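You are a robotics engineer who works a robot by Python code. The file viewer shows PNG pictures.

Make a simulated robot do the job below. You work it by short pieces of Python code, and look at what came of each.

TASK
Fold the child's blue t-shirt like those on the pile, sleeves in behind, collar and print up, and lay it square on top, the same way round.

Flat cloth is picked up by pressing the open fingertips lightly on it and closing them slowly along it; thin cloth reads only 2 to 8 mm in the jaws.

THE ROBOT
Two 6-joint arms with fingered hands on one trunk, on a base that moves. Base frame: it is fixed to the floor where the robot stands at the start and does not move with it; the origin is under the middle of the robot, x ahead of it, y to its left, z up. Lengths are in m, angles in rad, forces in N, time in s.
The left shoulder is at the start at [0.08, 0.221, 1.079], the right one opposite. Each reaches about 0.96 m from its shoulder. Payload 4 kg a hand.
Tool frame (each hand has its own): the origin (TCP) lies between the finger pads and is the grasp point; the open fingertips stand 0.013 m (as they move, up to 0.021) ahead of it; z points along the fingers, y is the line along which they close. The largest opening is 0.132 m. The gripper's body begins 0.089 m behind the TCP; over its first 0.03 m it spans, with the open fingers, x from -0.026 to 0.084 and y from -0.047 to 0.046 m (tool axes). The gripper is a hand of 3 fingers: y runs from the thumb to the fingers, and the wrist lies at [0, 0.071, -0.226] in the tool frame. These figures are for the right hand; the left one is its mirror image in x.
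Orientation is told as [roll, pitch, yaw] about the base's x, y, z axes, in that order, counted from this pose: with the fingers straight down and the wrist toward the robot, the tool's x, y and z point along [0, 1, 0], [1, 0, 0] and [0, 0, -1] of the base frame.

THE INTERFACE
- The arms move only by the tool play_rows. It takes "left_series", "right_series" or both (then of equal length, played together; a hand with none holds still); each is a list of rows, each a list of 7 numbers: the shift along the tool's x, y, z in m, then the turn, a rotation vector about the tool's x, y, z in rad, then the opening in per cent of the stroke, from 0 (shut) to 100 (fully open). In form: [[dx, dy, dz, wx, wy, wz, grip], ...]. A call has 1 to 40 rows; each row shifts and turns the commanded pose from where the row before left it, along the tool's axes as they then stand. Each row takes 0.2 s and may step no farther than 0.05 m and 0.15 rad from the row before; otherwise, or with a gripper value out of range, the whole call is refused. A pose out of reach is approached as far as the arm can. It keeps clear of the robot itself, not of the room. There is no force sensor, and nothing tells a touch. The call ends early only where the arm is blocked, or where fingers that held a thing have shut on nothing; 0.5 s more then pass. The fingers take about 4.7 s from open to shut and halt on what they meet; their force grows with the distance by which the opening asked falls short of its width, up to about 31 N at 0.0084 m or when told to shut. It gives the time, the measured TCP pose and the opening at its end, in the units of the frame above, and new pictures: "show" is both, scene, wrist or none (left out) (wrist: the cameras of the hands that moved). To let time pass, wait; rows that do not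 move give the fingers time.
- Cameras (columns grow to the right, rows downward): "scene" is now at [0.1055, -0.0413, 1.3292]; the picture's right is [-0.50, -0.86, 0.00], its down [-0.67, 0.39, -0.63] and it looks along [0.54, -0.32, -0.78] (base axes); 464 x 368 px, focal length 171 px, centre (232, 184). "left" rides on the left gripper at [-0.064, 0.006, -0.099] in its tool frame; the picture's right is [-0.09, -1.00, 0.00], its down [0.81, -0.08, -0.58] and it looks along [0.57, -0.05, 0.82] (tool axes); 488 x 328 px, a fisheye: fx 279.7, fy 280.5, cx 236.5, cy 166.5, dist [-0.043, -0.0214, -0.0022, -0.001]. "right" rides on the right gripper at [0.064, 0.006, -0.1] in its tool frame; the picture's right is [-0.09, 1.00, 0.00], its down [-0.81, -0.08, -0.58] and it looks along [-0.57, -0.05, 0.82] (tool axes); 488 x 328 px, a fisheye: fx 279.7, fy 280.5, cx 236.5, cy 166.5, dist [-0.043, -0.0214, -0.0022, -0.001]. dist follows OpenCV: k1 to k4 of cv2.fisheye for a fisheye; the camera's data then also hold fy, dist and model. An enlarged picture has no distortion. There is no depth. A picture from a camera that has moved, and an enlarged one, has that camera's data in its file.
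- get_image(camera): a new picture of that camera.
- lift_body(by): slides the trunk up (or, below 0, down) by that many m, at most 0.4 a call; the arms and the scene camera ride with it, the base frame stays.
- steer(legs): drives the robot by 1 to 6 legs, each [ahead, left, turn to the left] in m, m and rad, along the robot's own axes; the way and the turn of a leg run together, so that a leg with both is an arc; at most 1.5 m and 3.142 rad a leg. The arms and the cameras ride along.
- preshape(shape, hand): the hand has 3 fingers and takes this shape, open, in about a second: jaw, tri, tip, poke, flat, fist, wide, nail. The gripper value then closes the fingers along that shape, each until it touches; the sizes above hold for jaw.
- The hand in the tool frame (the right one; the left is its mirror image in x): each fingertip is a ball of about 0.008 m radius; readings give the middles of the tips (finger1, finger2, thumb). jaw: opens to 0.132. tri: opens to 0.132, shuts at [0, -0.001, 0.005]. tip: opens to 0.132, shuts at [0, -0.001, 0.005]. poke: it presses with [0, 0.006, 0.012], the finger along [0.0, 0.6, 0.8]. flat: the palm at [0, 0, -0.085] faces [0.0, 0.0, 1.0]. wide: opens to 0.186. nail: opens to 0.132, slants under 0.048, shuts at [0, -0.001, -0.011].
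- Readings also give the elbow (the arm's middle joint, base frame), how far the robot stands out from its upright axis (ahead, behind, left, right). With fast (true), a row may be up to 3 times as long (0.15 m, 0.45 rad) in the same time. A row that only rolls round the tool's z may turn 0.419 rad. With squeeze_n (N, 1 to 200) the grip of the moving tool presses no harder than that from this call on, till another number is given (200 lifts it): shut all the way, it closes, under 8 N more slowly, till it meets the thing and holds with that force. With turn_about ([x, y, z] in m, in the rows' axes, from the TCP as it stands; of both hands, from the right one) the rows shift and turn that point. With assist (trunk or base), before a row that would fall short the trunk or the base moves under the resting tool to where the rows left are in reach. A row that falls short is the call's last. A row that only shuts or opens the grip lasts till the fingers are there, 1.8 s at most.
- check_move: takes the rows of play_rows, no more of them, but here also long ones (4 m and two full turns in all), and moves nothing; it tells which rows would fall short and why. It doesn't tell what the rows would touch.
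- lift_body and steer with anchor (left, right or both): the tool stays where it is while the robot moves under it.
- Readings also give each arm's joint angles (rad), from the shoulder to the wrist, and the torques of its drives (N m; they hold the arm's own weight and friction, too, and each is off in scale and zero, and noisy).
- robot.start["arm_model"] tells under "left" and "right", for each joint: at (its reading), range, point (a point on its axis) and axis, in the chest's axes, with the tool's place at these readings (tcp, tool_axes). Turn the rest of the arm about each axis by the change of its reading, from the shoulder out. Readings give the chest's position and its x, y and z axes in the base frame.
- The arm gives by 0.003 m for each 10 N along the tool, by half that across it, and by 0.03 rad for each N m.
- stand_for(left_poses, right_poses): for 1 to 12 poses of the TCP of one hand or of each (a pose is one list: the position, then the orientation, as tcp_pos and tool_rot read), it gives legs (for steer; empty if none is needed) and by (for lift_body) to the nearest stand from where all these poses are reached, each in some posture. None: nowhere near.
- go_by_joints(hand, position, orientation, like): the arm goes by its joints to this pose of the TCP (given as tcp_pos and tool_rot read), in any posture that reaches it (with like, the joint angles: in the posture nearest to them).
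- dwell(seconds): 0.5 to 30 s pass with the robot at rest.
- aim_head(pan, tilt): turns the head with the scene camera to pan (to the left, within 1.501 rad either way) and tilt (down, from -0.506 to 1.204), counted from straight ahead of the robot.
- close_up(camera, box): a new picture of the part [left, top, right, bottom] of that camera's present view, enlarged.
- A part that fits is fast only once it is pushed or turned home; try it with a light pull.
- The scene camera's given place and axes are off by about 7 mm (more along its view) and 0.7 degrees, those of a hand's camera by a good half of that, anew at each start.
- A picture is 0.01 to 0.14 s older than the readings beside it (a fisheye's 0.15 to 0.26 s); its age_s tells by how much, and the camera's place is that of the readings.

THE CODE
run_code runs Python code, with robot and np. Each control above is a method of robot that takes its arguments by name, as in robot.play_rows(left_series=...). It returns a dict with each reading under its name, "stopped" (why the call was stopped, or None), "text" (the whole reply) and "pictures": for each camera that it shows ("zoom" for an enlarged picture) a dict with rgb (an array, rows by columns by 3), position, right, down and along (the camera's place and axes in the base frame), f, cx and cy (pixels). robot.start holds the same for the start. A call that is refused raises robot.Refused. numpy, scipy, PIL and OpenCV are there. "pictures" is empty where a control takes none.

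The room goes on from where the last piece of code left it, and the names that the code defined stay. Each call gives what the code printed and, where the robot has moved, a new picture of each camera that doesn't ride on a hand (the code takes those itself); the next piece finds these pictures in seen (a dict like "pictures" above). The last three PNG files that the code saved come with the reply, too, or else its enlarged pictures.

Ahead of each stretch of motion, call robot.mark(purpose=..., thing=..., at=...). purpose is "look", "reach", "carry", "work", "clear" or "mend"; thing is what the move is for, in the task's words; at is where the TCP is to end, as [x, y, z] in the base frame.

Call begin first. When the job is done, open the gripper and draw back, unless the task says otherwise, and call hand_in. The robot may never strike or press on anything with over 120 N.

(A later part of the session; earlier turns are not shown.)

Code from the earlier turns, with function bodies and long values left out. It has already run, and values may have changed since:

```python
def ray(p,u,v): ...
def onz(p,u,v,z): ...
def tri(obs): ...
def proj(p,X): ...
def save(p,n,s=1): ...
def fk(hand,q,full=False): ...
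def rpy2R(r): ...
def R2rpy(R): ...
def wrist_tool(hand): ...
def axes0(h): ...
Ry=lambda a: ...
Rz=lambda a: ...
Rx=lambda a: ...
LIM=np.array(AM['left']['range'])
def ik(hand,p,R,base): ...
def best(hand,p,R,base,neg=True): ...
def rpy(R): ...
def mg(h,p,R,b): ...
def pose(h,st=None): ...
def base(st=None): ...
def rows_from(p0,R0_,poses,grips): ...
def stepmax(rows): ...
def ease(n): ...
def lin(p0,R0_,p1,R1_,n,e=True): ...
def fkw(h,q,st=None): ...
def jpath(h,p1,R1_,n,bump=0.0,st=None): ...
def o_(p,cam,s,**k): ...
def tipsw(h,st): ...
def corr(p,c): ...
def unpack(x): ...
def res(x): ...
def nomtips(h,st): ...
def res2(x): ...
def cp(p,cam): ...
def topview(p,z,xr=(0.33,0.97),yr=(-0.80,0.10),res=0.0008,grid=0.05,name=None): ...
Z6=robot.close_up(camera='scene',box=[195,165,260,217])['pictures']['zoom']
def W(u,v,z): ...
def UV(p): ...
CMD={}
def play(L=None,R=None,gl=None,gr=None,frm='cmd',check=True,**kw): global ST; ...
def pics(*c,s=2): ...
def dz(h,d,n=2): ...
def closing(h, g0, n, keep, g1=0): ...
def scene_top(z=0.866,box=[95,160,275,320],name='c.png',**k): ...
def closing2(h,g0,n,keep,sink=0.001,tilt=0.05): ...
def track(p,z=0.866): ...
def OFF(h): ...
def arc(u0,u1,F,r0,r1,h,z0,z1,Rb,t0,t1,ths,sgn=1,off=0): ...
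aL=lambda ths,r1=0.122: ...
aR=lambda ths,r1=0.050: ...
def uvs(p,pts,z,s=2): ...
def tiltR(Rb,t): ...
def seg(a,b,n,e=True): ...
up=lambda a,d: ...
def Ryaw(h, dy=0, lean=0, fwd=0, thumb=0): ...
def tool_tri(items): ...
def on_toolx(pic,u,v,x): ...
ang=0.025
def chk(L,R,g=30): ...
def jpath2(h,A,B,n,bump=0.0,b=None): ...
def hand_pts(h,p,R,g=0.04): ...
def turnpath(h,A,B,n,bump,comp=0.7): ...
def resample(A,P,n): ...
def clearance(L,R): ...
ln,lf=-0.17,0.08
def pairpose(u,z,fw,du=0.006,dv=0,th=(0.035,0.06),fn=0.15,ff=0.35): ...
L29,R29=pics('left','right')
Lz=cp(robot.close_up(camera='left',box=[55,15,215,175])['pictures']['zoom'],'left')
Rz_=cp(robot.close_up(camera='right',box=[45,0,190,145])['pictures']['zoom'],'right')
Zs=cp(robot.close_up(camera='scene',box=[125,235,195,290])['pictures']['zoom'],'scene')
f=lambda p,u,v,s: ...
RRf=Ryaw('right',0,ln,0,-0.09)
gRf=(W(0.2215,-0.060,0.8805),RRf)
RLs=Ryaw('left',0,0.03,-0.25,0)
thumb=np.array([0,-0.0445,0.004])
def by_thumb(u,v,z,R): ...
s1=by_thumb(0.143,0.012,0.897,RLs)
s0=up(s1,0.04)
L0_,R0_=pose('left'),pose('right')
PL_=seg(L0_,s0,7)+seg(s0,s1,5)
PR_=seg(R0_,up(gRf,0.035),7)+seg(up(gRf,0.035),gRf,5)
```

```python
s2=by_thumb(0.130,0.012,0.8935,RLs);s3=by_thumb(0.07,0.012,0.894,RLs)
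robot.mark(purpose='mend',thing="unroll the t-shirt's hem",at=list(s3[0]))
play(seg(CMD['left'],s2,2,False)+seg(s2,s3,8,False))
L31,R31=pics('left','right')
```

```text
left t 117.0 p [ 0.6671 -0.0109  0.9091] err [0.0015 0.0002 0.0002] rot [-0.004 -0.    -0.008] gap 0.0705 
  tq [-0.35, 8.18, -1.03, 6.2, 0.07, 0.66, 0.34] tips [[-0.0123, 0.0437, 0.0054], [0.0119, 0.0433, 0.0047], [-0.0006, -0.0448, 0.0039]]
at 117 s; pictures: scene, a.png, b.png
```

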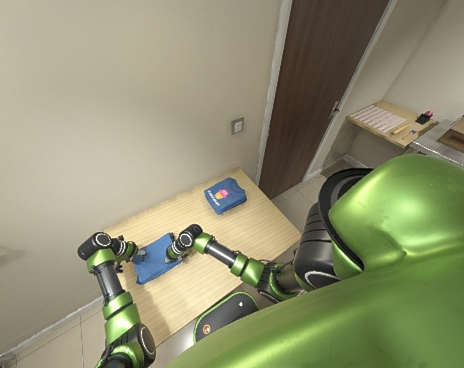

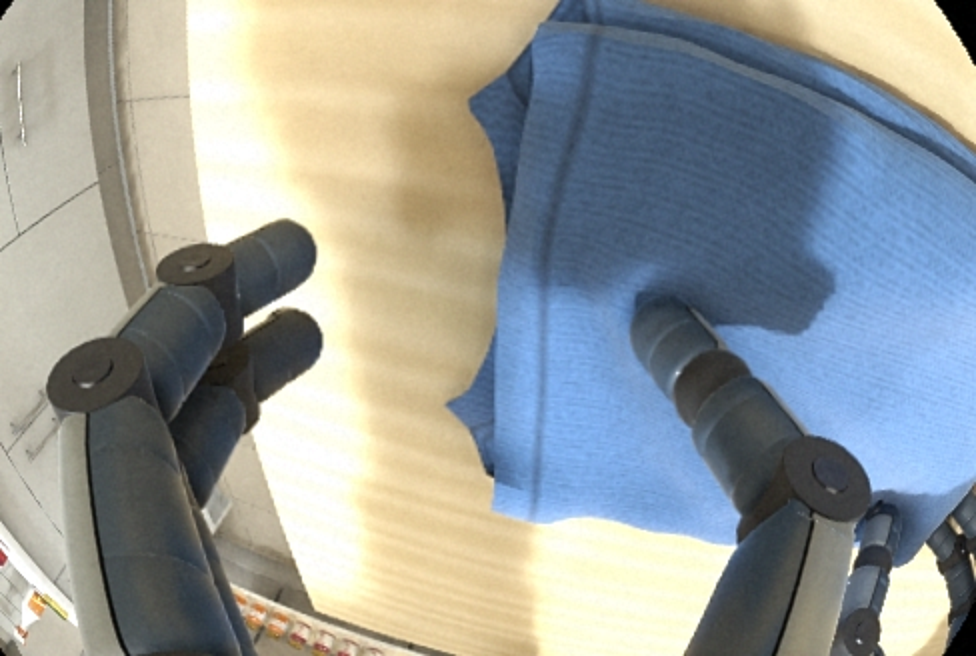

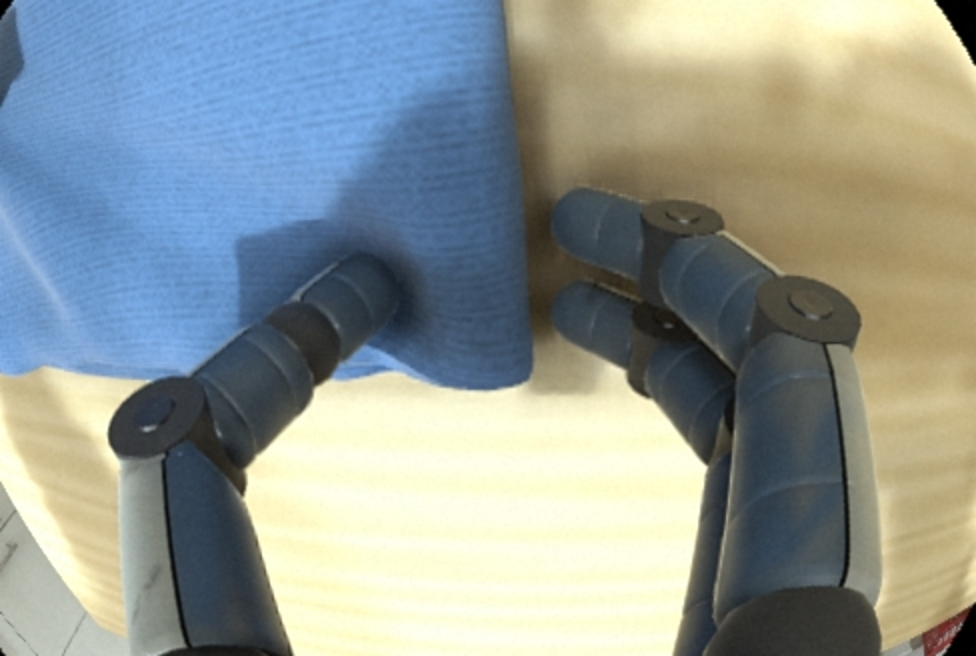

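```python
print(uvs(R31,[(503,2),(520,200),(532,365)],0.875))
RLf=Ryaw('left',0,lf,0,0.16)
hLf=(W(0.210,0.054,0.925),RLf)
u0=up(CMD['left'],0.025)
PL_=seg(CMD['left'],u0,2,False)+seg(u0,hLf,10)
print(clearance(PL_,[CMD['right']]*12))
robot.mark(purpose='reach',thing="folded t-shirt's fold edge",at=list(hLf[0]))
play(PL_,None,[53,53]+list(np.linspace(53,25,11)[1:]))
L32,=pics('left')
topview(L32,0.876,xr=(0.53,0.79),yr=(-0.27,0.05),res=0.0003,grid=0.02,name='b.png');
```

```text
[array([0.2302, 0.0011]), array([ 0.2308, -0.0423]), array([ 0.2318, -0.0824])]
0.013885091669927116
left t 120.8 p [ 0.712  -0.1908  0.9251] err [0.0003 0.0013 0.0001] rot [ 0.002  0.001 -0.007] gap 0.0325 
  tq [-0.31, 10.79, -0.88, 5.82, 0.55, 0.53, 0.29] tips [[-0.0119, 0.0239, 0.0047], [0.012, 0.0236, 0.0049], [-0.0008, -0.0259, 0.0036]]
at 121 s; pictures: scene, a.png, b.png
```

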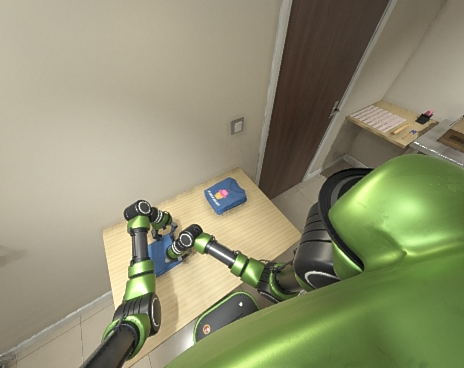

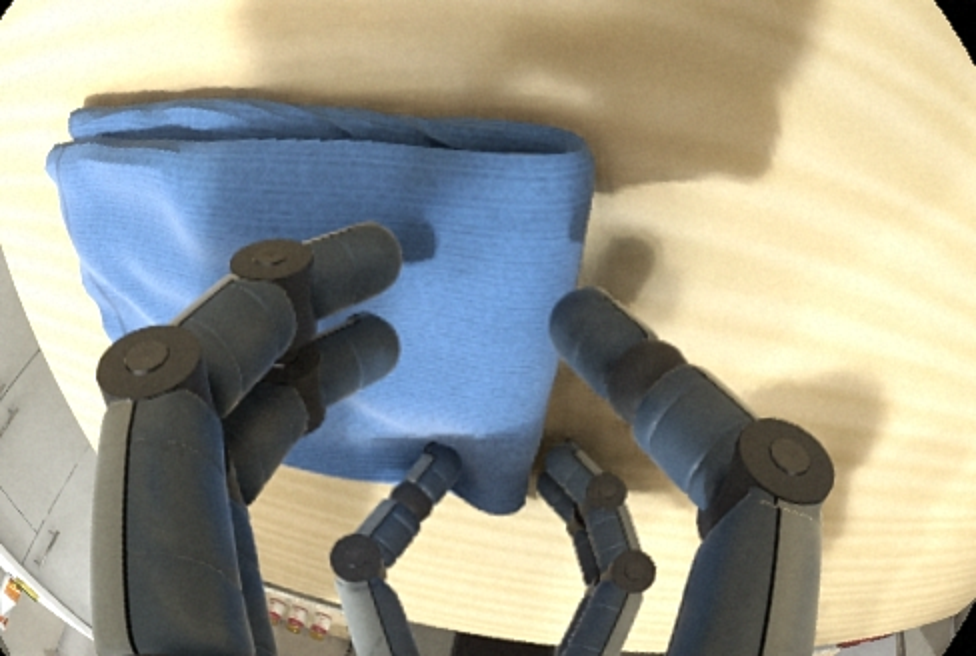

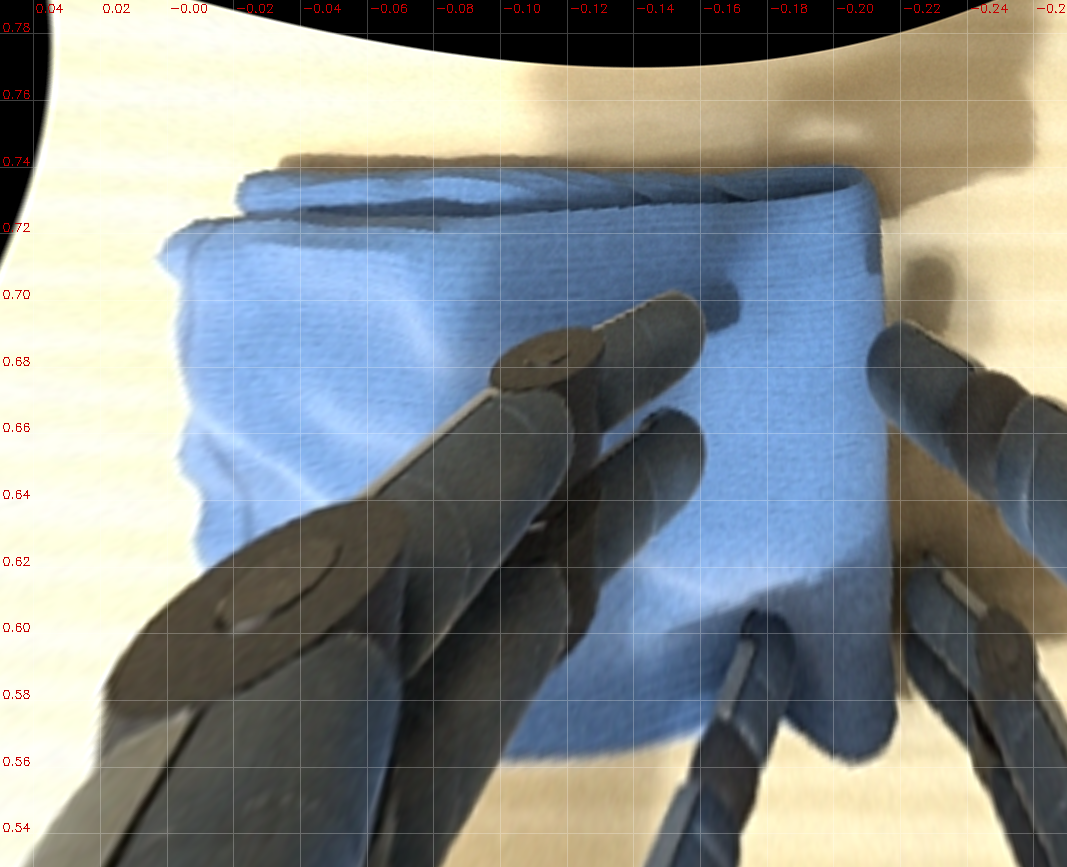

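```python
gLf=(W(0.2195,0.054,0.879),RLf)
play(seg(CMD['left'],up(gLf,0.015),3,False)+seg(up(gLf,0.015),gLf,4),seg(CMD['right'],up(gRf,-0.001),7),25,25)
def closing3(h,g0,g1,n,keep,sink=0.0):
    p,R=CMD[h];gs=np.linspace(g0,g1,n+1)[1:]
    return [(p-keep*R[:,1]*(g0-max(g,4))/100*0.132/2-np.array([0,0,sink*(i+1)/n]),R) for i,g in enumerate(gs)],list(gs)
robot.mark(purpose='work',thing="pinch the folded t-shirt's fold edge",at=list(W(0.208,0.054,0.88)))
PL_,gl=closing3('left',25,10,6,-1,0.0005);PR_,gr=closing3('right',25,10,6,1,0.0005)
play(PL_,PR_,gl,gr,squeeze_n=15)
L33,R33=pics('left','right')
```

```text
left t 123.3 p [ 0.7119 -0.2006  0.8799] err [-0.0001  0.001   0.0009] rot [ 0.005  0.001 -0.007] gap 0.0328 
  tq [-0.68, 9.98, -0.65, 4.92, 0.3, 0.73, 0.24] tips [[-0.0119, 0.0239, 0.0047], [0.012, 0.0236, 0.0049], [-0.0008, -0.0259, 0.0036]]
right t 123.3 p [ 0.5982 -0.2055  0.8792] err [ 0.0001  0.0009 -0.0003] rot [ 0.002 -0.    -0.   ] gap 0.0339 
  tq [1.65, 5.37, -0.3, 8.47, 0.33, -0.02, -0.1] tips [[0.0115, 0.0245, 0.0043], [-0.0119, 0.024, 0.005], [-0.0003, -0.0261, 0.004]]
left t 125.1 p [ 0.712  -0.1917  0.8811] err [0.0001 0.0001 0.001 ] rot [ 0.002  0.001 -0.007] gap 0.0142 
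  tq [-0.33, 9.09, -1.04, 5.34, 0.08, 0.66, 0.24] tips [[-0.012, 0.0122, 0.0034], [0.0116, 0.0108, 0.0041], [0.0003, -0.011, 0.0014]]
right t 125.1 p [ 0.5983 -0.1962  0.88  ] err [0.0006 0.0004 0.0001] rot [ 0.002 -0.    -0.001] gap 0.0148 
  tq [1.15, 5.18, 0.26, 8.38, 0.28, -0.03, -0.04] tips [[0.0127, 0.0118, 0.0044], [-0.0112, 0.0121, 0.0044], [-0.0004, -0.0112, 0.0014]]
at 126 s; pictures: scene, a.png, b.png
```

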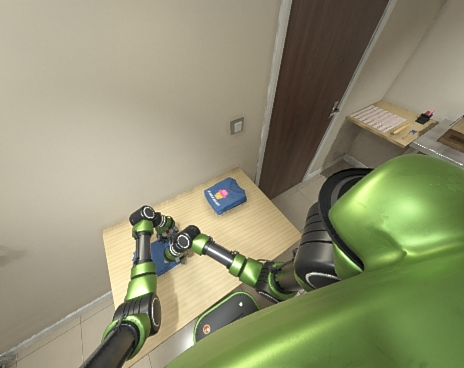

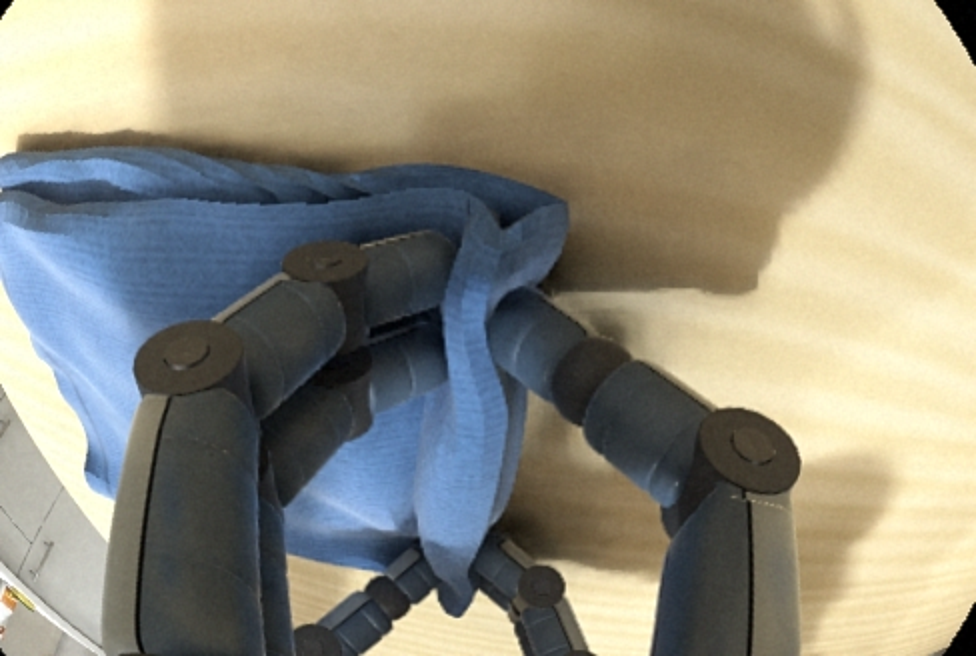

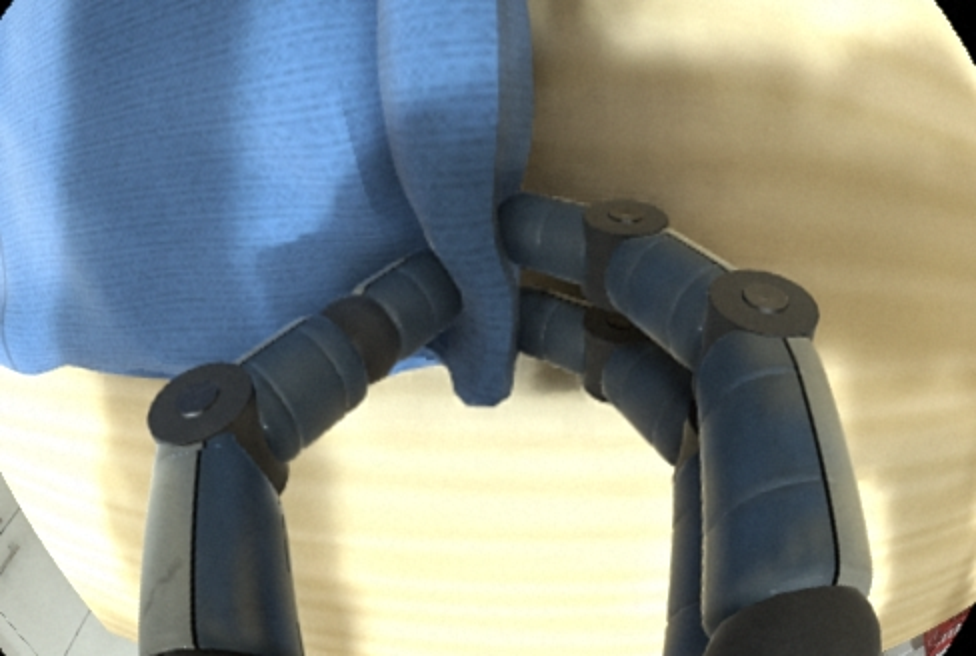

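```python
Pf=np.array([0.781,-0.461]);angp=0.058;evp=np.array([np.cos(angp),np.sin(angp)]);eup=np.array([evp[1],-evp[0]])
def WP(s,v,z): return np.array([*(Pf+eup*s+evp*v),z])
def SV(p): return np.array([(np.array(p)[:2]-Pf)@eup,(np.array(p)[:2]-Pf)@evp])
def pp(s,z,fl,fr,dv=0,ds=0):
    D=Rz(angp-ang)
    return (WP(s,0.057+dv,z),D@Ryaw('left',0,lf,fl)),(WP(s+ds,-0.057+dv,z),D@Ryaw('right',0,ln,fr))
path=[pp(0.25,1.15,-0.1,0.0),pp(0.25,1.11,-0.1,0),pp(0.13,1.03,0.2,0.2),pp(0.03,0.95,0.5,0.45),pp(-0.02,0.95,0.3,0.3)]
def mm(h,a,b):
    o=best(h,*a,b)
    if o is None: return -1
    m=np.minimum(o[0]-LIM[:,0],LIM[:,1]-o[0]);m[2]=9;m[3]=min(m[3],o[0][3]-0.3);return m.min()
res_=[]
for bx in(0.16,0.2,0.24):
  for by in(-0.44,-0.48,-0.52,-0.56,-0.6):
    for cz in(1.479,1.53,1.58):
      b=(bx,by,0,cz);res_.append((round(min(min(mm('left',a[0],b),mm('right',a[1],b)) for a in path),2),b))
print(sorted(res_,reverse=True)[:10])
b=base()
for cz in(1.479,1.53):
  for u,z in((0.21,1.0),(0.21,1.1),(0.21,1.15),(0.3,1.15),(0.38,1.15)):
    print(cz,u,z,mg('left',W(u,0.054,z),Ryaw('left',0,lf,-0.16),(*b[:3],cz)),mg('right',W(u,-0.06,z),Ryaw('right',0,ln,-0.0),(*b[:3],cz)))
```

```text
[(np.float64(0.13), (0.24, -0.6, 0, 1.58)), (np.float64(0.07), (0.24, -0.56, 0, 1.58)), (np.float64(0.05), (0.2, -0.6, 0, 1.53)), (np.float64(0.02), (0.24, -0.6, 0, 1.53)), (np.float64(0.01), (0.24, -0.52, 0, 1.58)), (np.float64(-0.0), (0.2, -0.56, 0, 1.53)), (np.float64(-0.01), (0.16, -0.6, 0, 1.479)), (np.float64(-0.03), (0.24, -0.56, 0, 1.53)), (np.float64(-0.04), (0.24, -0.48, 0, 1.58)), (np.float64(-0.05), (0.2, -0.52, 0, 1.53))]
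1.479 0.21 1.0  0.18(j6)  0.52(j6)
1.479 0.21 1.1 -0.04(j6)  0.26(j6)
1.479 0.21 1.15 -0.13(j6)  0.14(j6)
1.479 0.3 1.15 -0.02(j6)  0.03(j6)
1.479 0.38 1.15  0.10(j6) -0.08(j6)
1.53 0.21 1.0  0.29(j6)  0.65(j6)
1.53 0.21 1.1  0.07(j6)  0.40(j6)
1.53 0.21 1.15 -0.03(j6)  0.27(j6)
1.53 0.3 1.15  0.08(j6)  0.16(j6)
1.53 0.38 1.15  0.20(j6)  0.04(j6)
at 126 s; pictures: none, as the robot has not moved
```

```python
path=[pp(0.25,1.15,0.2,-0.25),pp(0.25,1.11,0.2,-0.25),pp(0.13,1.03,0.3,0.05),pp(0.03,0.95,0.5,0.35),pp(-0.02,0.95,0.3,0.2)]
res_=[]
for bx in(0.16,0.2,0.23,0.25):
  for by in(-0.48,-0.52,-0.56,-0.6,-0.64):
    for cz in(1.479,1.51,1.54,1.57):
      b=(bx,by,0,cz);res_.append((round(min(min(mm('left',a[0],b),mm('right',a[1],b)) for a in path),2),b))
res_.sort(reverse=True);print(res_[:10])
b=res_[0][1];print([(mg('left',*a[0],b),mg('right',*a[1],b)) for a in path],[clearance([a[0]],[a[1]]) for a in path])
b=base()
for cz in(1.479,1.54):
  for u,z in((0.21,1.0),(0.25,1.09),(0.3,1.15),(0.38,1.15)):
    print(cz,u,z,mg('left',W(u,0.054,z),Ryaw('left',0,lf,0.2),(*b[:3],cz)),mg('right',W(u,-0.06,z),Ryaw('right',0,ln,-0.25),(*b[:3],cz)))
```

```text
[(np.float64(0.22), (0.23, -0.64, 0, 1.57)), (np.float64(0.21), (0.25, -0.64, 0, 1.57)), (np.float64(0.18), (0.2, -0.64, 0, 1.54)), (np.float64(0.17), (0.23, -0.64, 0, 1.54)), (np.float64(0.16), (0.25, -0.64, 0, 1.54)), (np.float64(0.15), (0.23, -0.6, 0, 1.57)), (np.float64(0.14), (0.25, -0.6, 0, 1.57)), (np.float64(0.14), (0.2, -0.64, 0, 1.51)), (np.float64(0.13), (0.23, -0.64, 0, 1.51)), (np.float64(0.12), (0.25, -0.64, 0, 1.51))]
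[(' 0.45(j6)', ' 0.22(j6)'), (' 0.52(j6)', ' 0.28(j6)'), (' 0.48(j6)', ' 0.60(j6)'), (' 0.44(j6)', ' 0.78(j7)'), (' 0.41(j6)', ' 0.82(j7)')] [np.float64(0.027684189797495373), np.float64(0.027684189797495373), np.float64(0.016615366572186235), np.float64(0.01142525437876718), np.float64(0.010000326183975186)]
1.479 0.21 1.0  0.26(j6)  0.61(j4)
1.479 0.25 1.09  0.18(j6)  0.37(j6)
1.479 0.3 1.15  0.16(j6)  0.17(j6)
1.479 0.38 1.15  0.28(j6)  0.03(j6)
1.54 0.21 1.0  0.36(j6)  0.75(j6)
1.54 0.25 1.09  0.27(j6)  0.50(j6)
1.54 0.3 1.15  0.26(j6)  0.28(j6)
1.54 0.38 1.15  0.38(j6)  0.13(j6)
at 126 s; pictures: none, as the robot has not moved
```

```python
PL_,gl=closing3('left',10,0,3,-1,0.0005);PR_,gr=closing3('right',10,0,3,1,0.0005)
play(PL_+[PL_[-1]],PR_+[PR_[-1]],gl+[0],gr+[0],squeeze_n=15)
print(UV(pose('left')[0]),UV(pose('right')[0]))
c1=((W(0.205,0.054,0.95),Ryaw('left',0,lf,-0.1)),(W(0.207,-0.060,0.95),Ryaw('right',0,ln,-0.15)))
robot.mark(purpose='carry',thing="folded t-shirt",at=list(c1[0][0]))
play(seg(CMD['left'],c1[0],8),seg(CMD['right'],c1[1],8))
L34,R34=pics('left','right')
save(robot.close_up(camera='scene',box=[125,205,215,290])['pictures']['zoom'],'c.png',2.5)
```

```text
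left t 129.3 p [ 0.7122 -0.1883  0.8814] err [ 0.0004 -0.0004  0.0012] rot [ 0.002 -0.001 -0.007] gap 0.0081 
  tq [-0.11, 8.87, -1.06, 4.85, -0.03, 0.7, 0.32] tips [[-0.0117, 0.0103, 0.003], [0.012, 0.0094, 0.0047], [0.0008, -0.0107, 0.003]]
right t 129.3 p [ 0.5983 -0.1928  0.8797] err [ 0.0008 -0.0002 -0.    ] rot [ 0.002 -0.    -0.   ] gap 0.0104 
  tq [1.29, 6.41, -0.07, 8.38, 0.41, 0.1, -0.09] tips [[0.0118, 0.0101, 0.0039], [-0.012, 0.0108, 0.0039], [-0.0003, -0.0099, 0.0017]]
[0.2062 0.0546] [ 0.2079 -0.0594]
left t 131.6 p [ 0.711  -0.1863  0.9496] err [-0.0006  0.0008 -0.0004] rot [ 0.003 -0.003 -0.007] gap 0.0078 
  tq [-0.97, 10.89, -1.25, 6.33, 0.56, 0.64, 0.37] tips [[-0.0117, 0.0103, 0.003], [0.012, 0.0094, 0.0047], [0.0002, -0.0089, 0.0025]]
right t 131.6 p [ 0.5981 -0.1917  0.9492] err [ 0.0004  0.0002 -0.0008] rot [-0.003 -0.001  0.005] gap 0.0104 
  tq [1.79, 7.86, -0.36, 9.47, 0.53, 0.16, -0.15] tips [[0.0118, 0.0101, 0.0039], [-0.012, 0.0108, 0.0039], [-0.0003, -0.0099, 0.0017]]
at 132 s; pictures: scene, a.png, b.png, c.png
```

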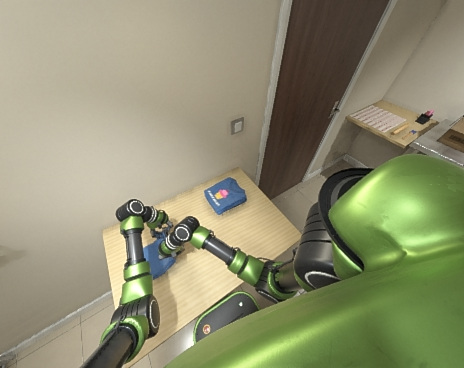

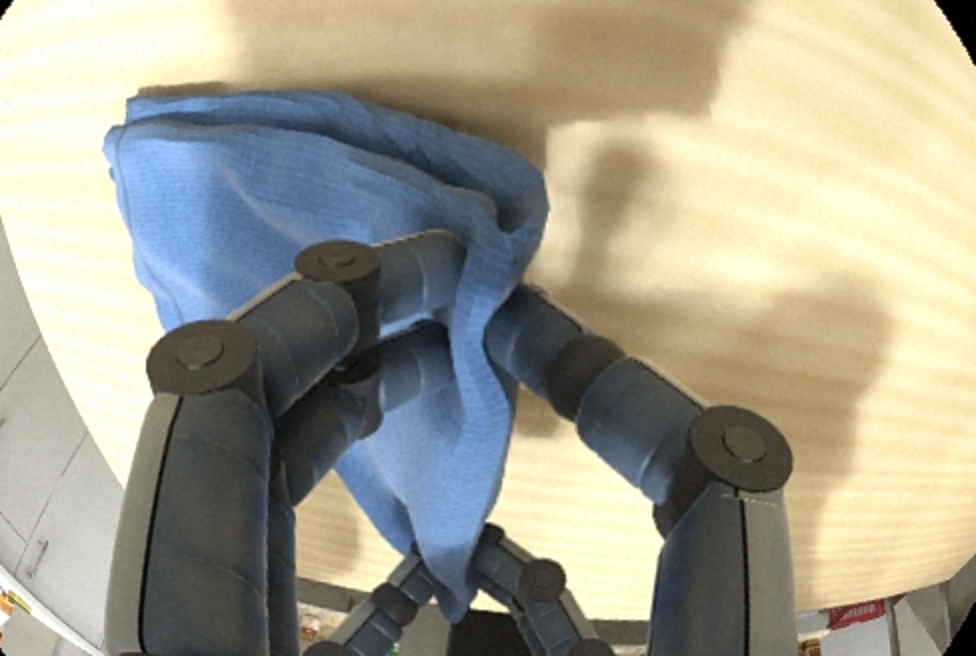

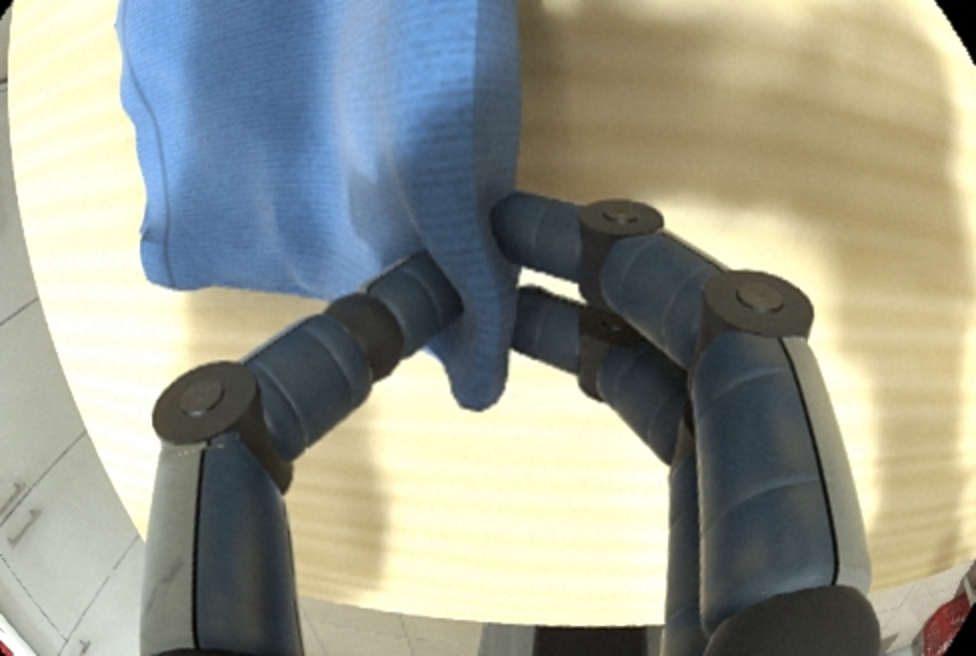

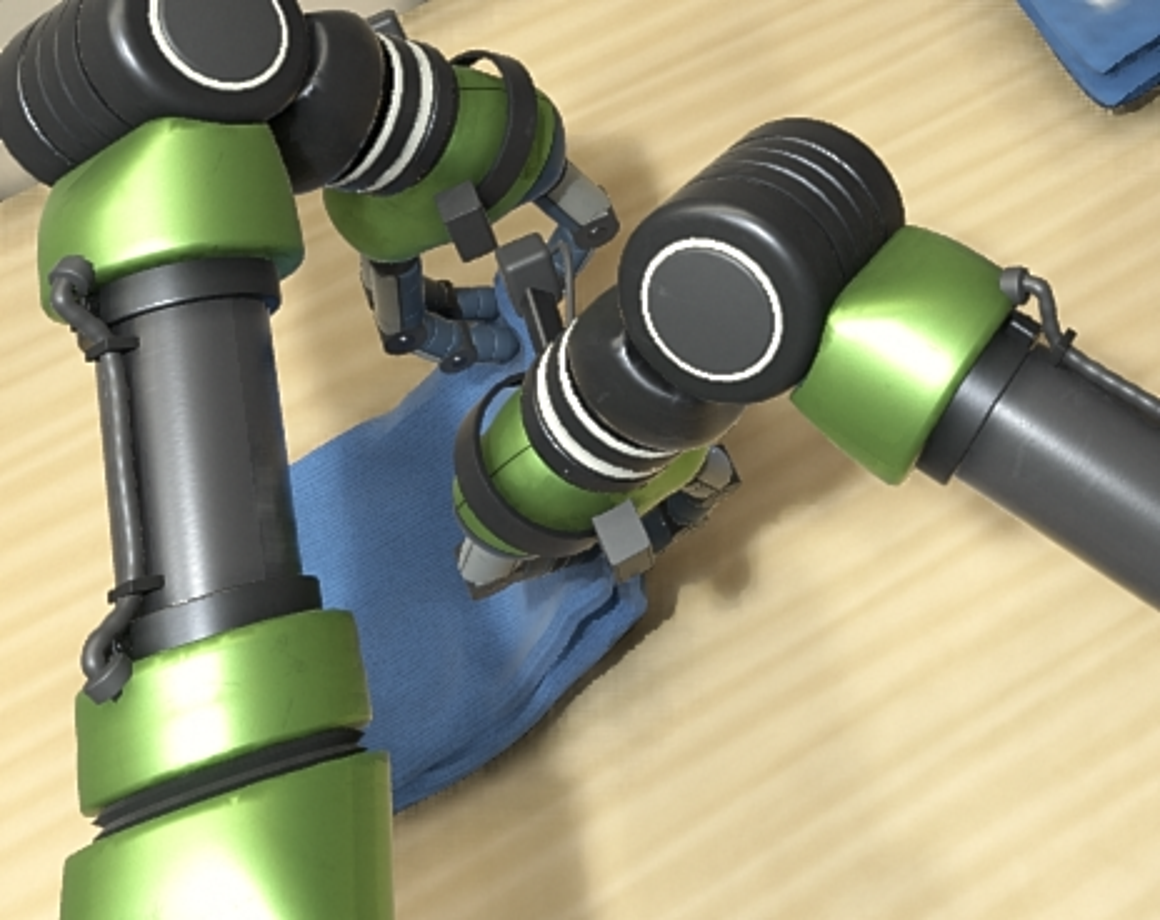

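```python
c2=((W(0.235,0.054,1.075),Ryaw('left',0,lf,0.15)),(W(0.235,-0.060,1.075),Ryaw('right',0,ln,-0.2)))
robot.mark(purpose='carry',thing="folded t-shirt",at=list(c2[0][0]+[0,0,0.08]))
play(seg(CMD['left'],c2[0],12),seg(CMD['right'],c2[1],12))
ST=robot.lift_body(by=0.08);print(ST['stopped'],ST['left_tcp_pos'],ST['right_tcp_pos'],ST['left_finger_gap'],ST['right_finger_gap'],ST['chest position']);CMD.clear()
L35,R35=pics('left','right')
Zs=cp(robot.close_up(camera='scene',box=[120,190,230,290])['pictures']['zoom'],'scene');save(Zs,'c.png',2.5)
```

```text
left t 134.5 p [ 0.7125 -0.2163  1.0745] err [ 0.0001  0.0008 -0.0005] rot [ 0.002  0.001 -0.006] gap 0.0078 
  tq [-0.49, 11.2, -0.78, 6.18, 0.73, 0.88, 0.3] tips [[-0.0117, 0.0087, 0.0038], [0.012, 0.0094, 0.0047], [0.0002, -0.0089, 0.0025]]
right t 134.5 p [ 0.5994 -0.2195  1.0738] err [ 0.001   0.0004 -0.0012] rot [-0.001  0.     0.004] gap 0.0104 
  tq [1.26, 6.85, 0.18, 9.19, 0.42, 0.27, -0.09] tips [[0.0118, 0.0101, 0.0039], [-0.012, 0.0108, 0.0039], [-0.0003, -0.0099, 0.0017]]
None [0.7116, -0.2163, 1.154] [0.5987, -0.2197, 1.153] 0.0078 0.0104 [0.1639, -0.2671, 1.5596]
at 137 s; pictures: scene, a.png, b.png, c.png
```

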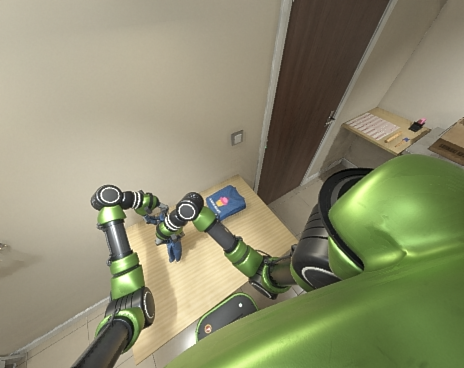

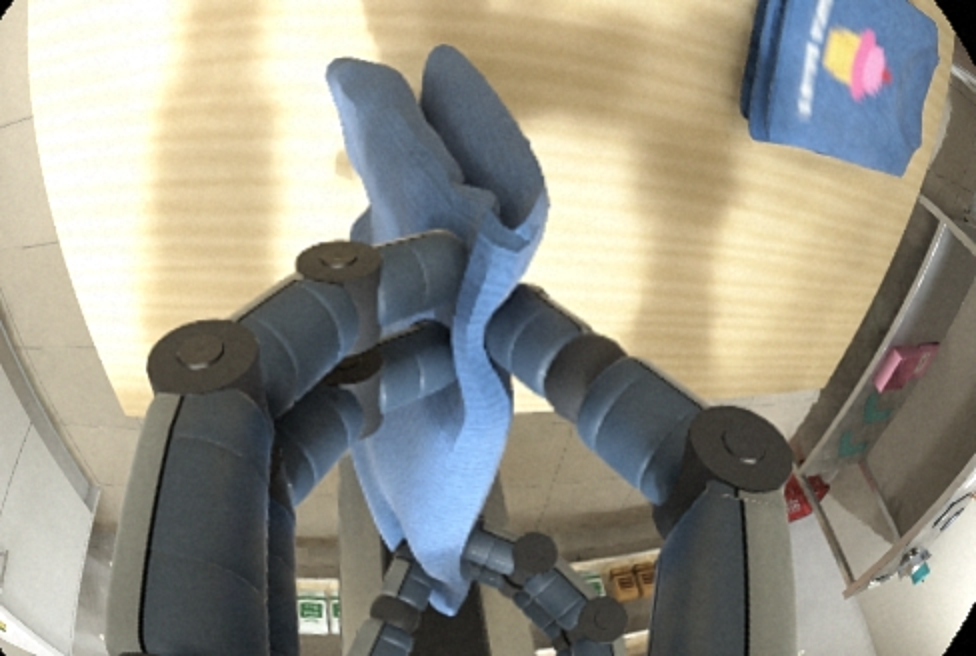

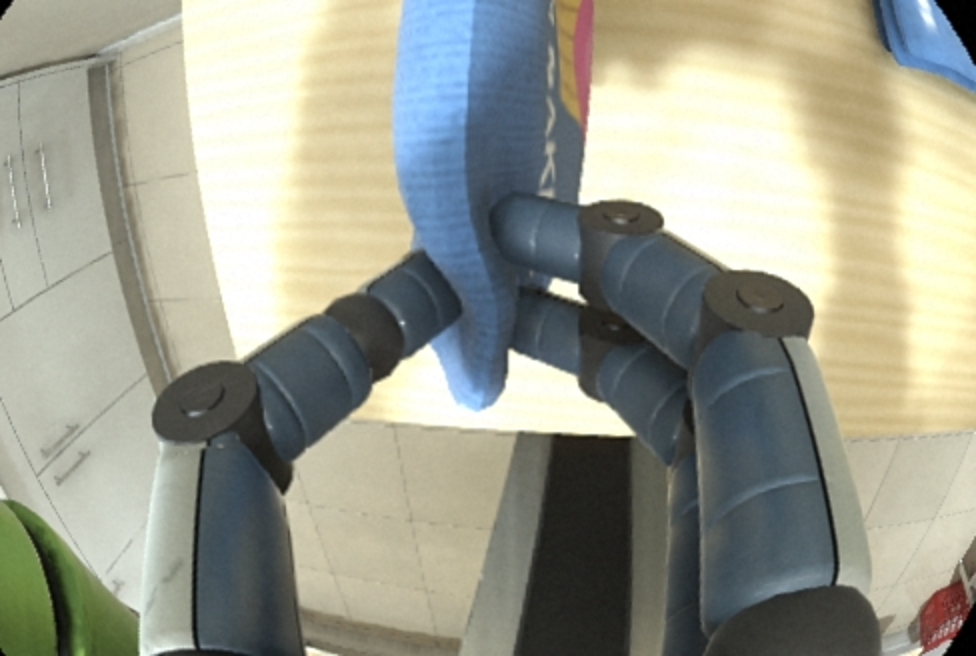

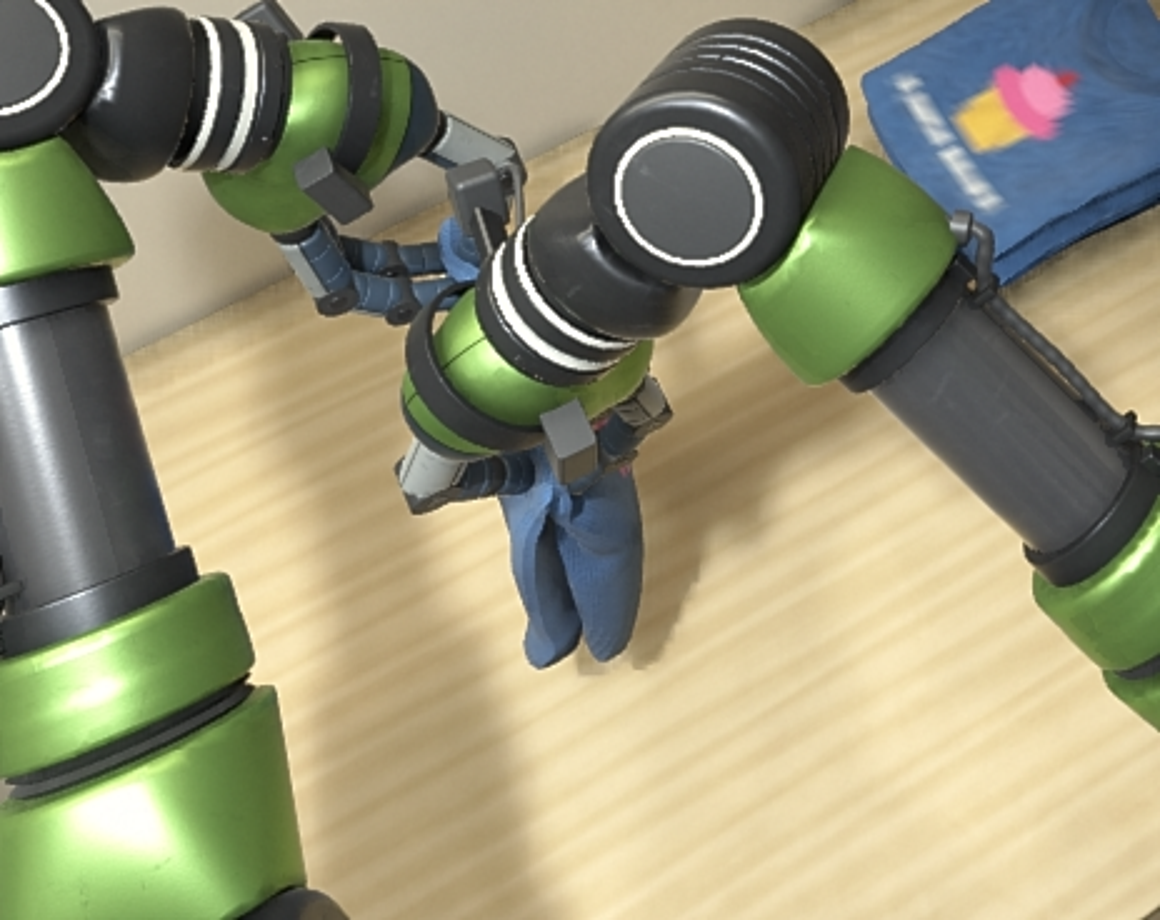

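```python
def onx(p,u,v,x):
    o,d=ray(p,u,v);return o+d*(x-o[0])/d[0]
for x in(0.57,0.58): print(x,onx(Zs,605/2.5,660/2.5,x),onx(Zs,540/2.5,667/2.5,x))
for x in(0.735,0.742): print(x,onx(L35,440/2,45/2,x),onx(L35,335/2,60/2,x))
print('pile',[onz(L35,u/2,v/2,z) for u,v,z in((764,138,0.918),(901,177,0.918),(922,142,0.913),(938,62,0.913),(741,100,0.875))])
print(tri([f(L35,901,177,2),f(cp(Z6,'scene'),903,549,2.5)]),tri([f(L35,766,139,2),f(cp(Z6,'scene'),418,822,2.5)]),tri([f(L35,888,77,2),f(cp(Z6,'scene'),587,457,2.5)]))
print(ST['robot x, y, heading'],ST['stands out'])
```

```text
0.57 [ 0.57   -0.1958  0.9854] [ 0.57   -0.1723  1.0195]
0.58 [ 0.58   -0.1923  0.9588] [ 0.58   -0.1681  0.994 ]
0.735 [ 0.735  -0.2219  0.9762] [ 0.735  -0.1761  1.0194]
0.742 [ 0.742  -0.2181  1.014 ] [ 0.742  -0.1788  1.0511]
pile [array([ 0.6987, -0.4694,  0.918 ]), array([ 0.7059, -0.663 ,  0.918 ]), array([ 0.7504, -0.6873,  0.913 ]), array([ 0.8435, -0.6799,  0.913 ]), array([ 0.7146, -0.4699,  0.875 ])]
(array([ 0.7069, -0.6594,  0.9201]), [0.00045260394432605896, 0.00045260394432607533]) (array([ 0.6988, -0.4736,  0.9165]), [0.0012562050317704195, 0.0012562050317704186]) (array([ 0.7928, -0.5881,  0.9212]), [0.00020862519400547457, 0.00020862519400552574])
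[0.1581, -0.2655, -0.009] [0.65, 0.29, 0.3, 0.32]
at 137 s; pictures: none, as the robot has not moved
```

```python
robot.mark(purpose='carry',thing="folded t-shirt",at=[0.78,-0.57,1.154])
ST=robot.steer(legs=[[0.066,-0.353,0]]);print(ST['text']);CMD.clear()
L36,R36=pics('left','right')
```

```text
time: 139.8
left_tcp_pos: [0.7751, -0.5746, 1.1544]
left_tool_rot: [0.084, 0.145, 1.594]
left_finger_gap: 0.0078
left_shape: jaw
left_fingertips: [[-0.0117, 0.0087, 0.0038], [0.012, 0.0094, 0.0047], [0.0002, -0.0089, 0.0025]]
left_joint angles: [-0.133, 0.379, 0.0, 1.73, 0.892, -1.859, 2.147]
left_joint torques: [-0.49, 11.28, -1.06, 6.1, 0.61, 0.87, 0.38]
left_elbow: [0.478, -0.425, 1.225]
right_tcp_pos: [0.662, -0.5768, 1.1539]
right_tool_rot: [0.173, 0.197, -1.518]
right_finger_gap: 0.0104
right_shape: jaw
right_fingertips: [[0.0118, 0.0101, 0.0039], [-0.012, 0.0108, 0.0039], [-0.0003, -0.0099, 0.0017]]
right_joint angles: [-0.447, 0.061, 0.0, 2.142, 0.738, -1.602, 2.164]
right_joint torques: [1.08, 6.99, 0.24, 8.86, 0.48, 0.35, -0.14]
right_elbow: [0.355, -0.815, 1.188]
trunk travel left (down, up): [-0.812, 0.028]
robot x, y, heading: [0.226, -0.6201, -0.017]
stands out: [0.65, 0.29, 0.3, 0.32]
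chest position: [0.227, -0.6203, 1.5594]
chest axes: [[0.9999, -0.0142, -0.0025], [0.0142, 0.9999, 0.0009], [0.0025, -0.001, 1.0]]
head pan, tilt: [-0.529, 0.89]
at 140 s; pictures: scene, a.png, b.png
```

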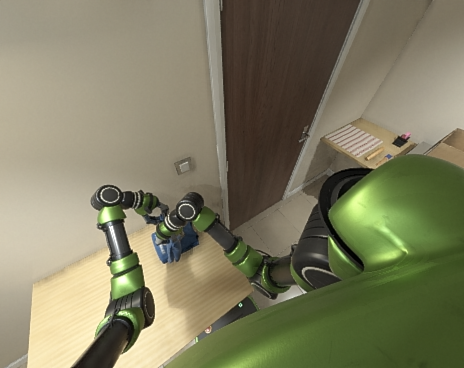

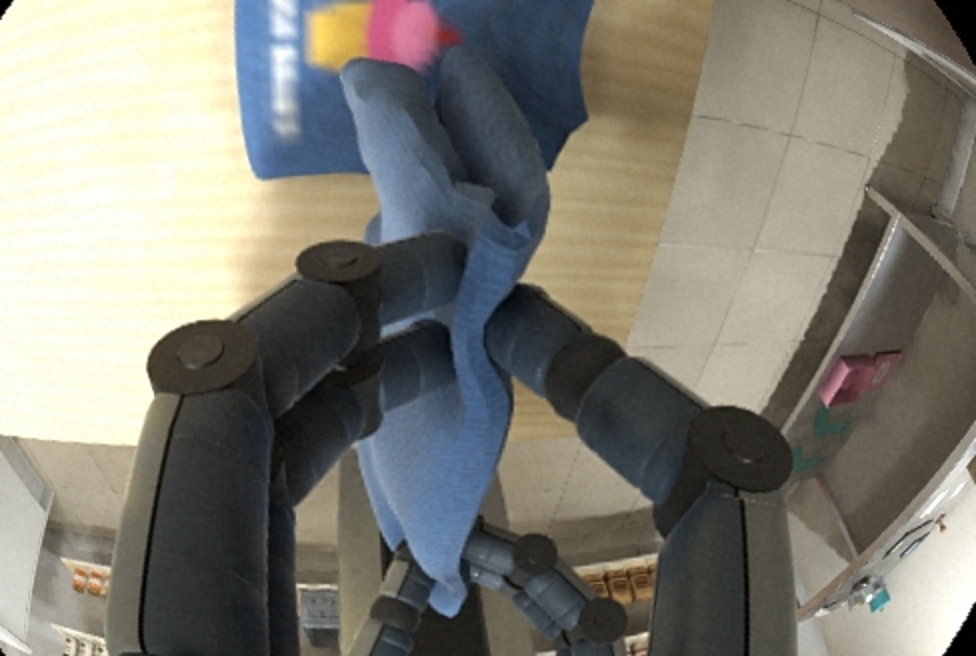

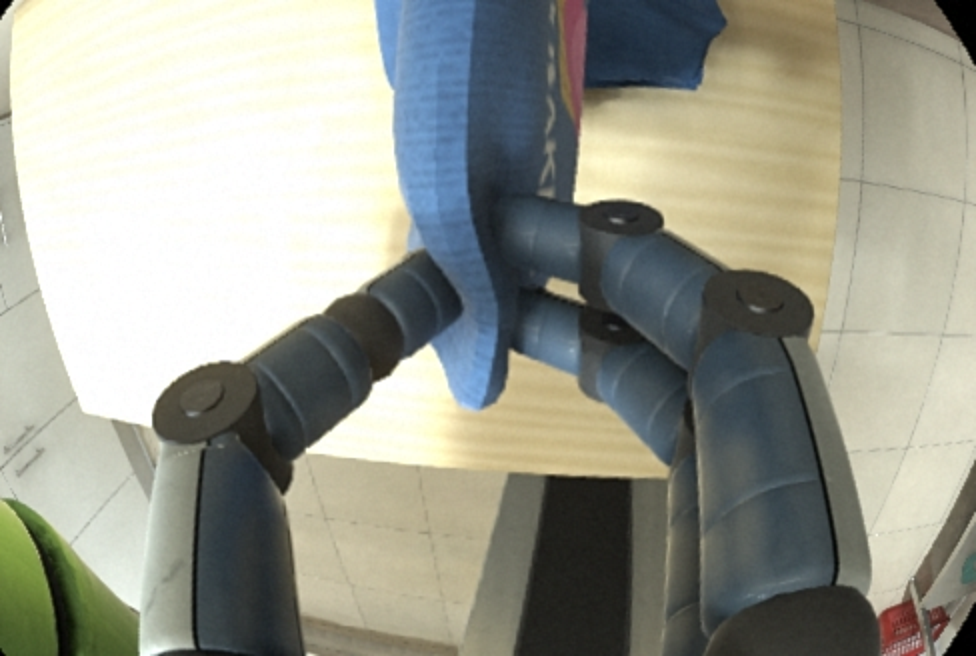

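```python
for n,p,u,v,z in(('foldN',L36,258,178,0.917),('fold',L36,233,30,0.912),('colN',L36,588,120,0.913),('cherry',L36,461,37,0.921),('shN',R36,702,86,0.92),('colN',R36,727,27,0.913),('foldN',R36,392,88,0.917)):
    X=onz(p,u/2,v/2,z);print(n,X,SV(X))
for n,X in dict(foldN=(0.6988,-0.4736),foldF=(0.865,-0.4644),shN=(0.7069,-0.6594),colN=(0.7501,-0.6848),colF=(0.8475,-0.6796),cherry=(0.793,-0.5881)).items(): print(n,SV(X))
Bp=cp(Z6,'scene');print('shF',[SV(onz(Bp,u/2.5,v/2.5,0.915)) for u,v in((620,213),(400,318),(200,430))],'near',[SV(onz(Bp,u/2.5,v/2.5,0.918)) for u,v in((903,549),(650,690),(425,820))],'fold',[SV(onz(Bp,u/2.5,v/2.5,0.912)) for u,v in((170,490),(280,660),(370,780))])
def chk2(L,R,g=0):
    t=robot.check_move(left_series=rows_from(*pose('left'),L,[g]*len(L)),right_series=rows_from(*pose('right'),R,[g]*len(R)))['text']
    return '\n'.join(l[:300] for l in t.split('\n') if 'fingertips at' not in l)
path=[pp(0.27,1.155,0.2,-0.25),pp(0.27,1.105,0.2,-0.25),pp(0.2,1.08,0.25,-0.1),pp(0.13,1.03,0.3,0.05),pp(0.03,0.95,0.5,0.35),pp(0.0,0.95,0.3,0.2)]
print(chk2([a[0] for a in path],[a[1] for a in path]));print([(mg('left',*a[0],base()),mg('right',*a[1],base())) for a in path])
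```

```text
foldN [ 0.6989 -0.4757  0.917 ] [ 0.0099 -0.0828]
fold [ 0.7981 -0.4612  0.912 ] [0.0012 0.0171]
colN [ 0.7467 -0.6861  0.913 ] [ 0.2227 -0.0473]
cherry [ 0.794  -0.5968  0.921 ] [0.1363 0.0051]
shN [ 0.7075 -0.6664  0.92  ] [ 0.2008 -0.0853]
colN [ 0.7489 -0.6852  0.913 ] [ 0.2219 -0.0451]
foldN [ 0.7043 -0.4713  0.917 ] [ 0.0059 -0.0771]
foldN [ 0.0078 -0.0828]
foldF [0.0083 0.0837]
shN [ 0.1938 -0.0855]
colN [ 0.2216 -0.0438]
colF [0.2221 0.0537]
cherry [0.1276 0.0046]
shF [array([0.2005, 0.0945]), array([0.1088, 0.0967]), array([0.0263, 0.0924])] near [array([ 0.1952, -0.0843]), array([ 0.095 , -0.0831]), array([ 0.0107, -0.0836])] fold [array([0.0064, 0.0777]), array([ 0.0037, -0.0031]), array([ 0.0052, -0.0583])]
every row is in reach
[(' 0.49(j6)', ' 0.13(j6)'), (' 0.58(j6)', ' 0.21(j6)'), (' 0.52(j6)', ' 0.36(j6)'), (' 0.49(j6)', ' 0.55(j6)'), (' 0.44(j6)', ' 0.81(j7)'), (' 0.43(j6)', ' 0.87(j7)')]
at 143 s; pictures: scene
```

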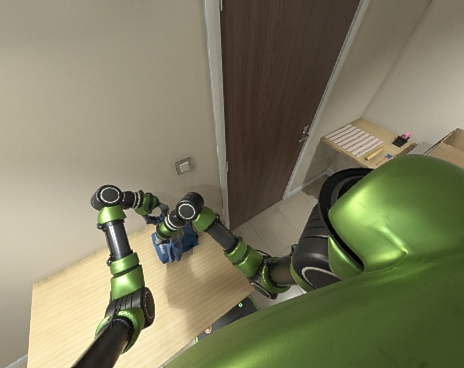

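```python
DV=0.002
w0=pp(0.295,1.150,0.2,-0.25,DV);w1=pp(0.295,1.125,0.2,-0.25,DV);w2=pp(0.22,1.085,0.22,-0.15,DV);w3=pp(0.12,1.012,0.3,0.08,DV)
S_=(pose('left'),pose('right'))
P=[seg(S_[i],w0[i],12)+seg(w0[i],w1[i],3)+seg(w1[i],w2[i],8,False)+seg(w2[i],w3[i],10,False) for i in(0,1)]
print(clearance(*P),max((hand_pts('left',*a)[0][:,0]+hand_pts('left',*a)[1]).max() for a in P[0]))
robot.mark(purpose='carry',thing="folded t-shirt onto the pile",at=list(w3[0][0]))
play(P[0],P[1],frm='meas')
L37,R37=pics('left','right')
Zs=cp(robot.close_up(camera='scene',box=[125,195,225,285])['pictures']['zoom'],'scene');save(Zs,'c.png',2.5)
```

```text
0.015095390797418548 0.9564612940267678
left t 150.5 p [ 0.8472 -0.5773  1.013 ] err [0.0003 0.0001 0.001 ] rot [ 0.004 -0.003  0.004] gap 0.0078 
  tq [-1.47, 12.19, -0.98, 6.82, 0.89, 0.65, 0.37] tips [[-0.0117, 0.0087, 0.0038], [0.012, 0.0094, 0.0047], [0.0002, -0.0089, 0.0025]]
right t 150.5 p [ 0.734  -0.5828  1.0124] err [0.001  0.0012 0.0004] rot [-0.003  0.001  0.001] gap 0.0107 
  tq [1.44, 9.54, -0.42, 8.9, 0.36, 0.05, -0.18] tips [[0.0118, 0.0101, 0.0039], [-0.012, 0.0108, 0.0039], [-0.0003, -0.0099, 0.0017]]
at 150 s; pictures: scene, a.png, b.png, c.png
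```

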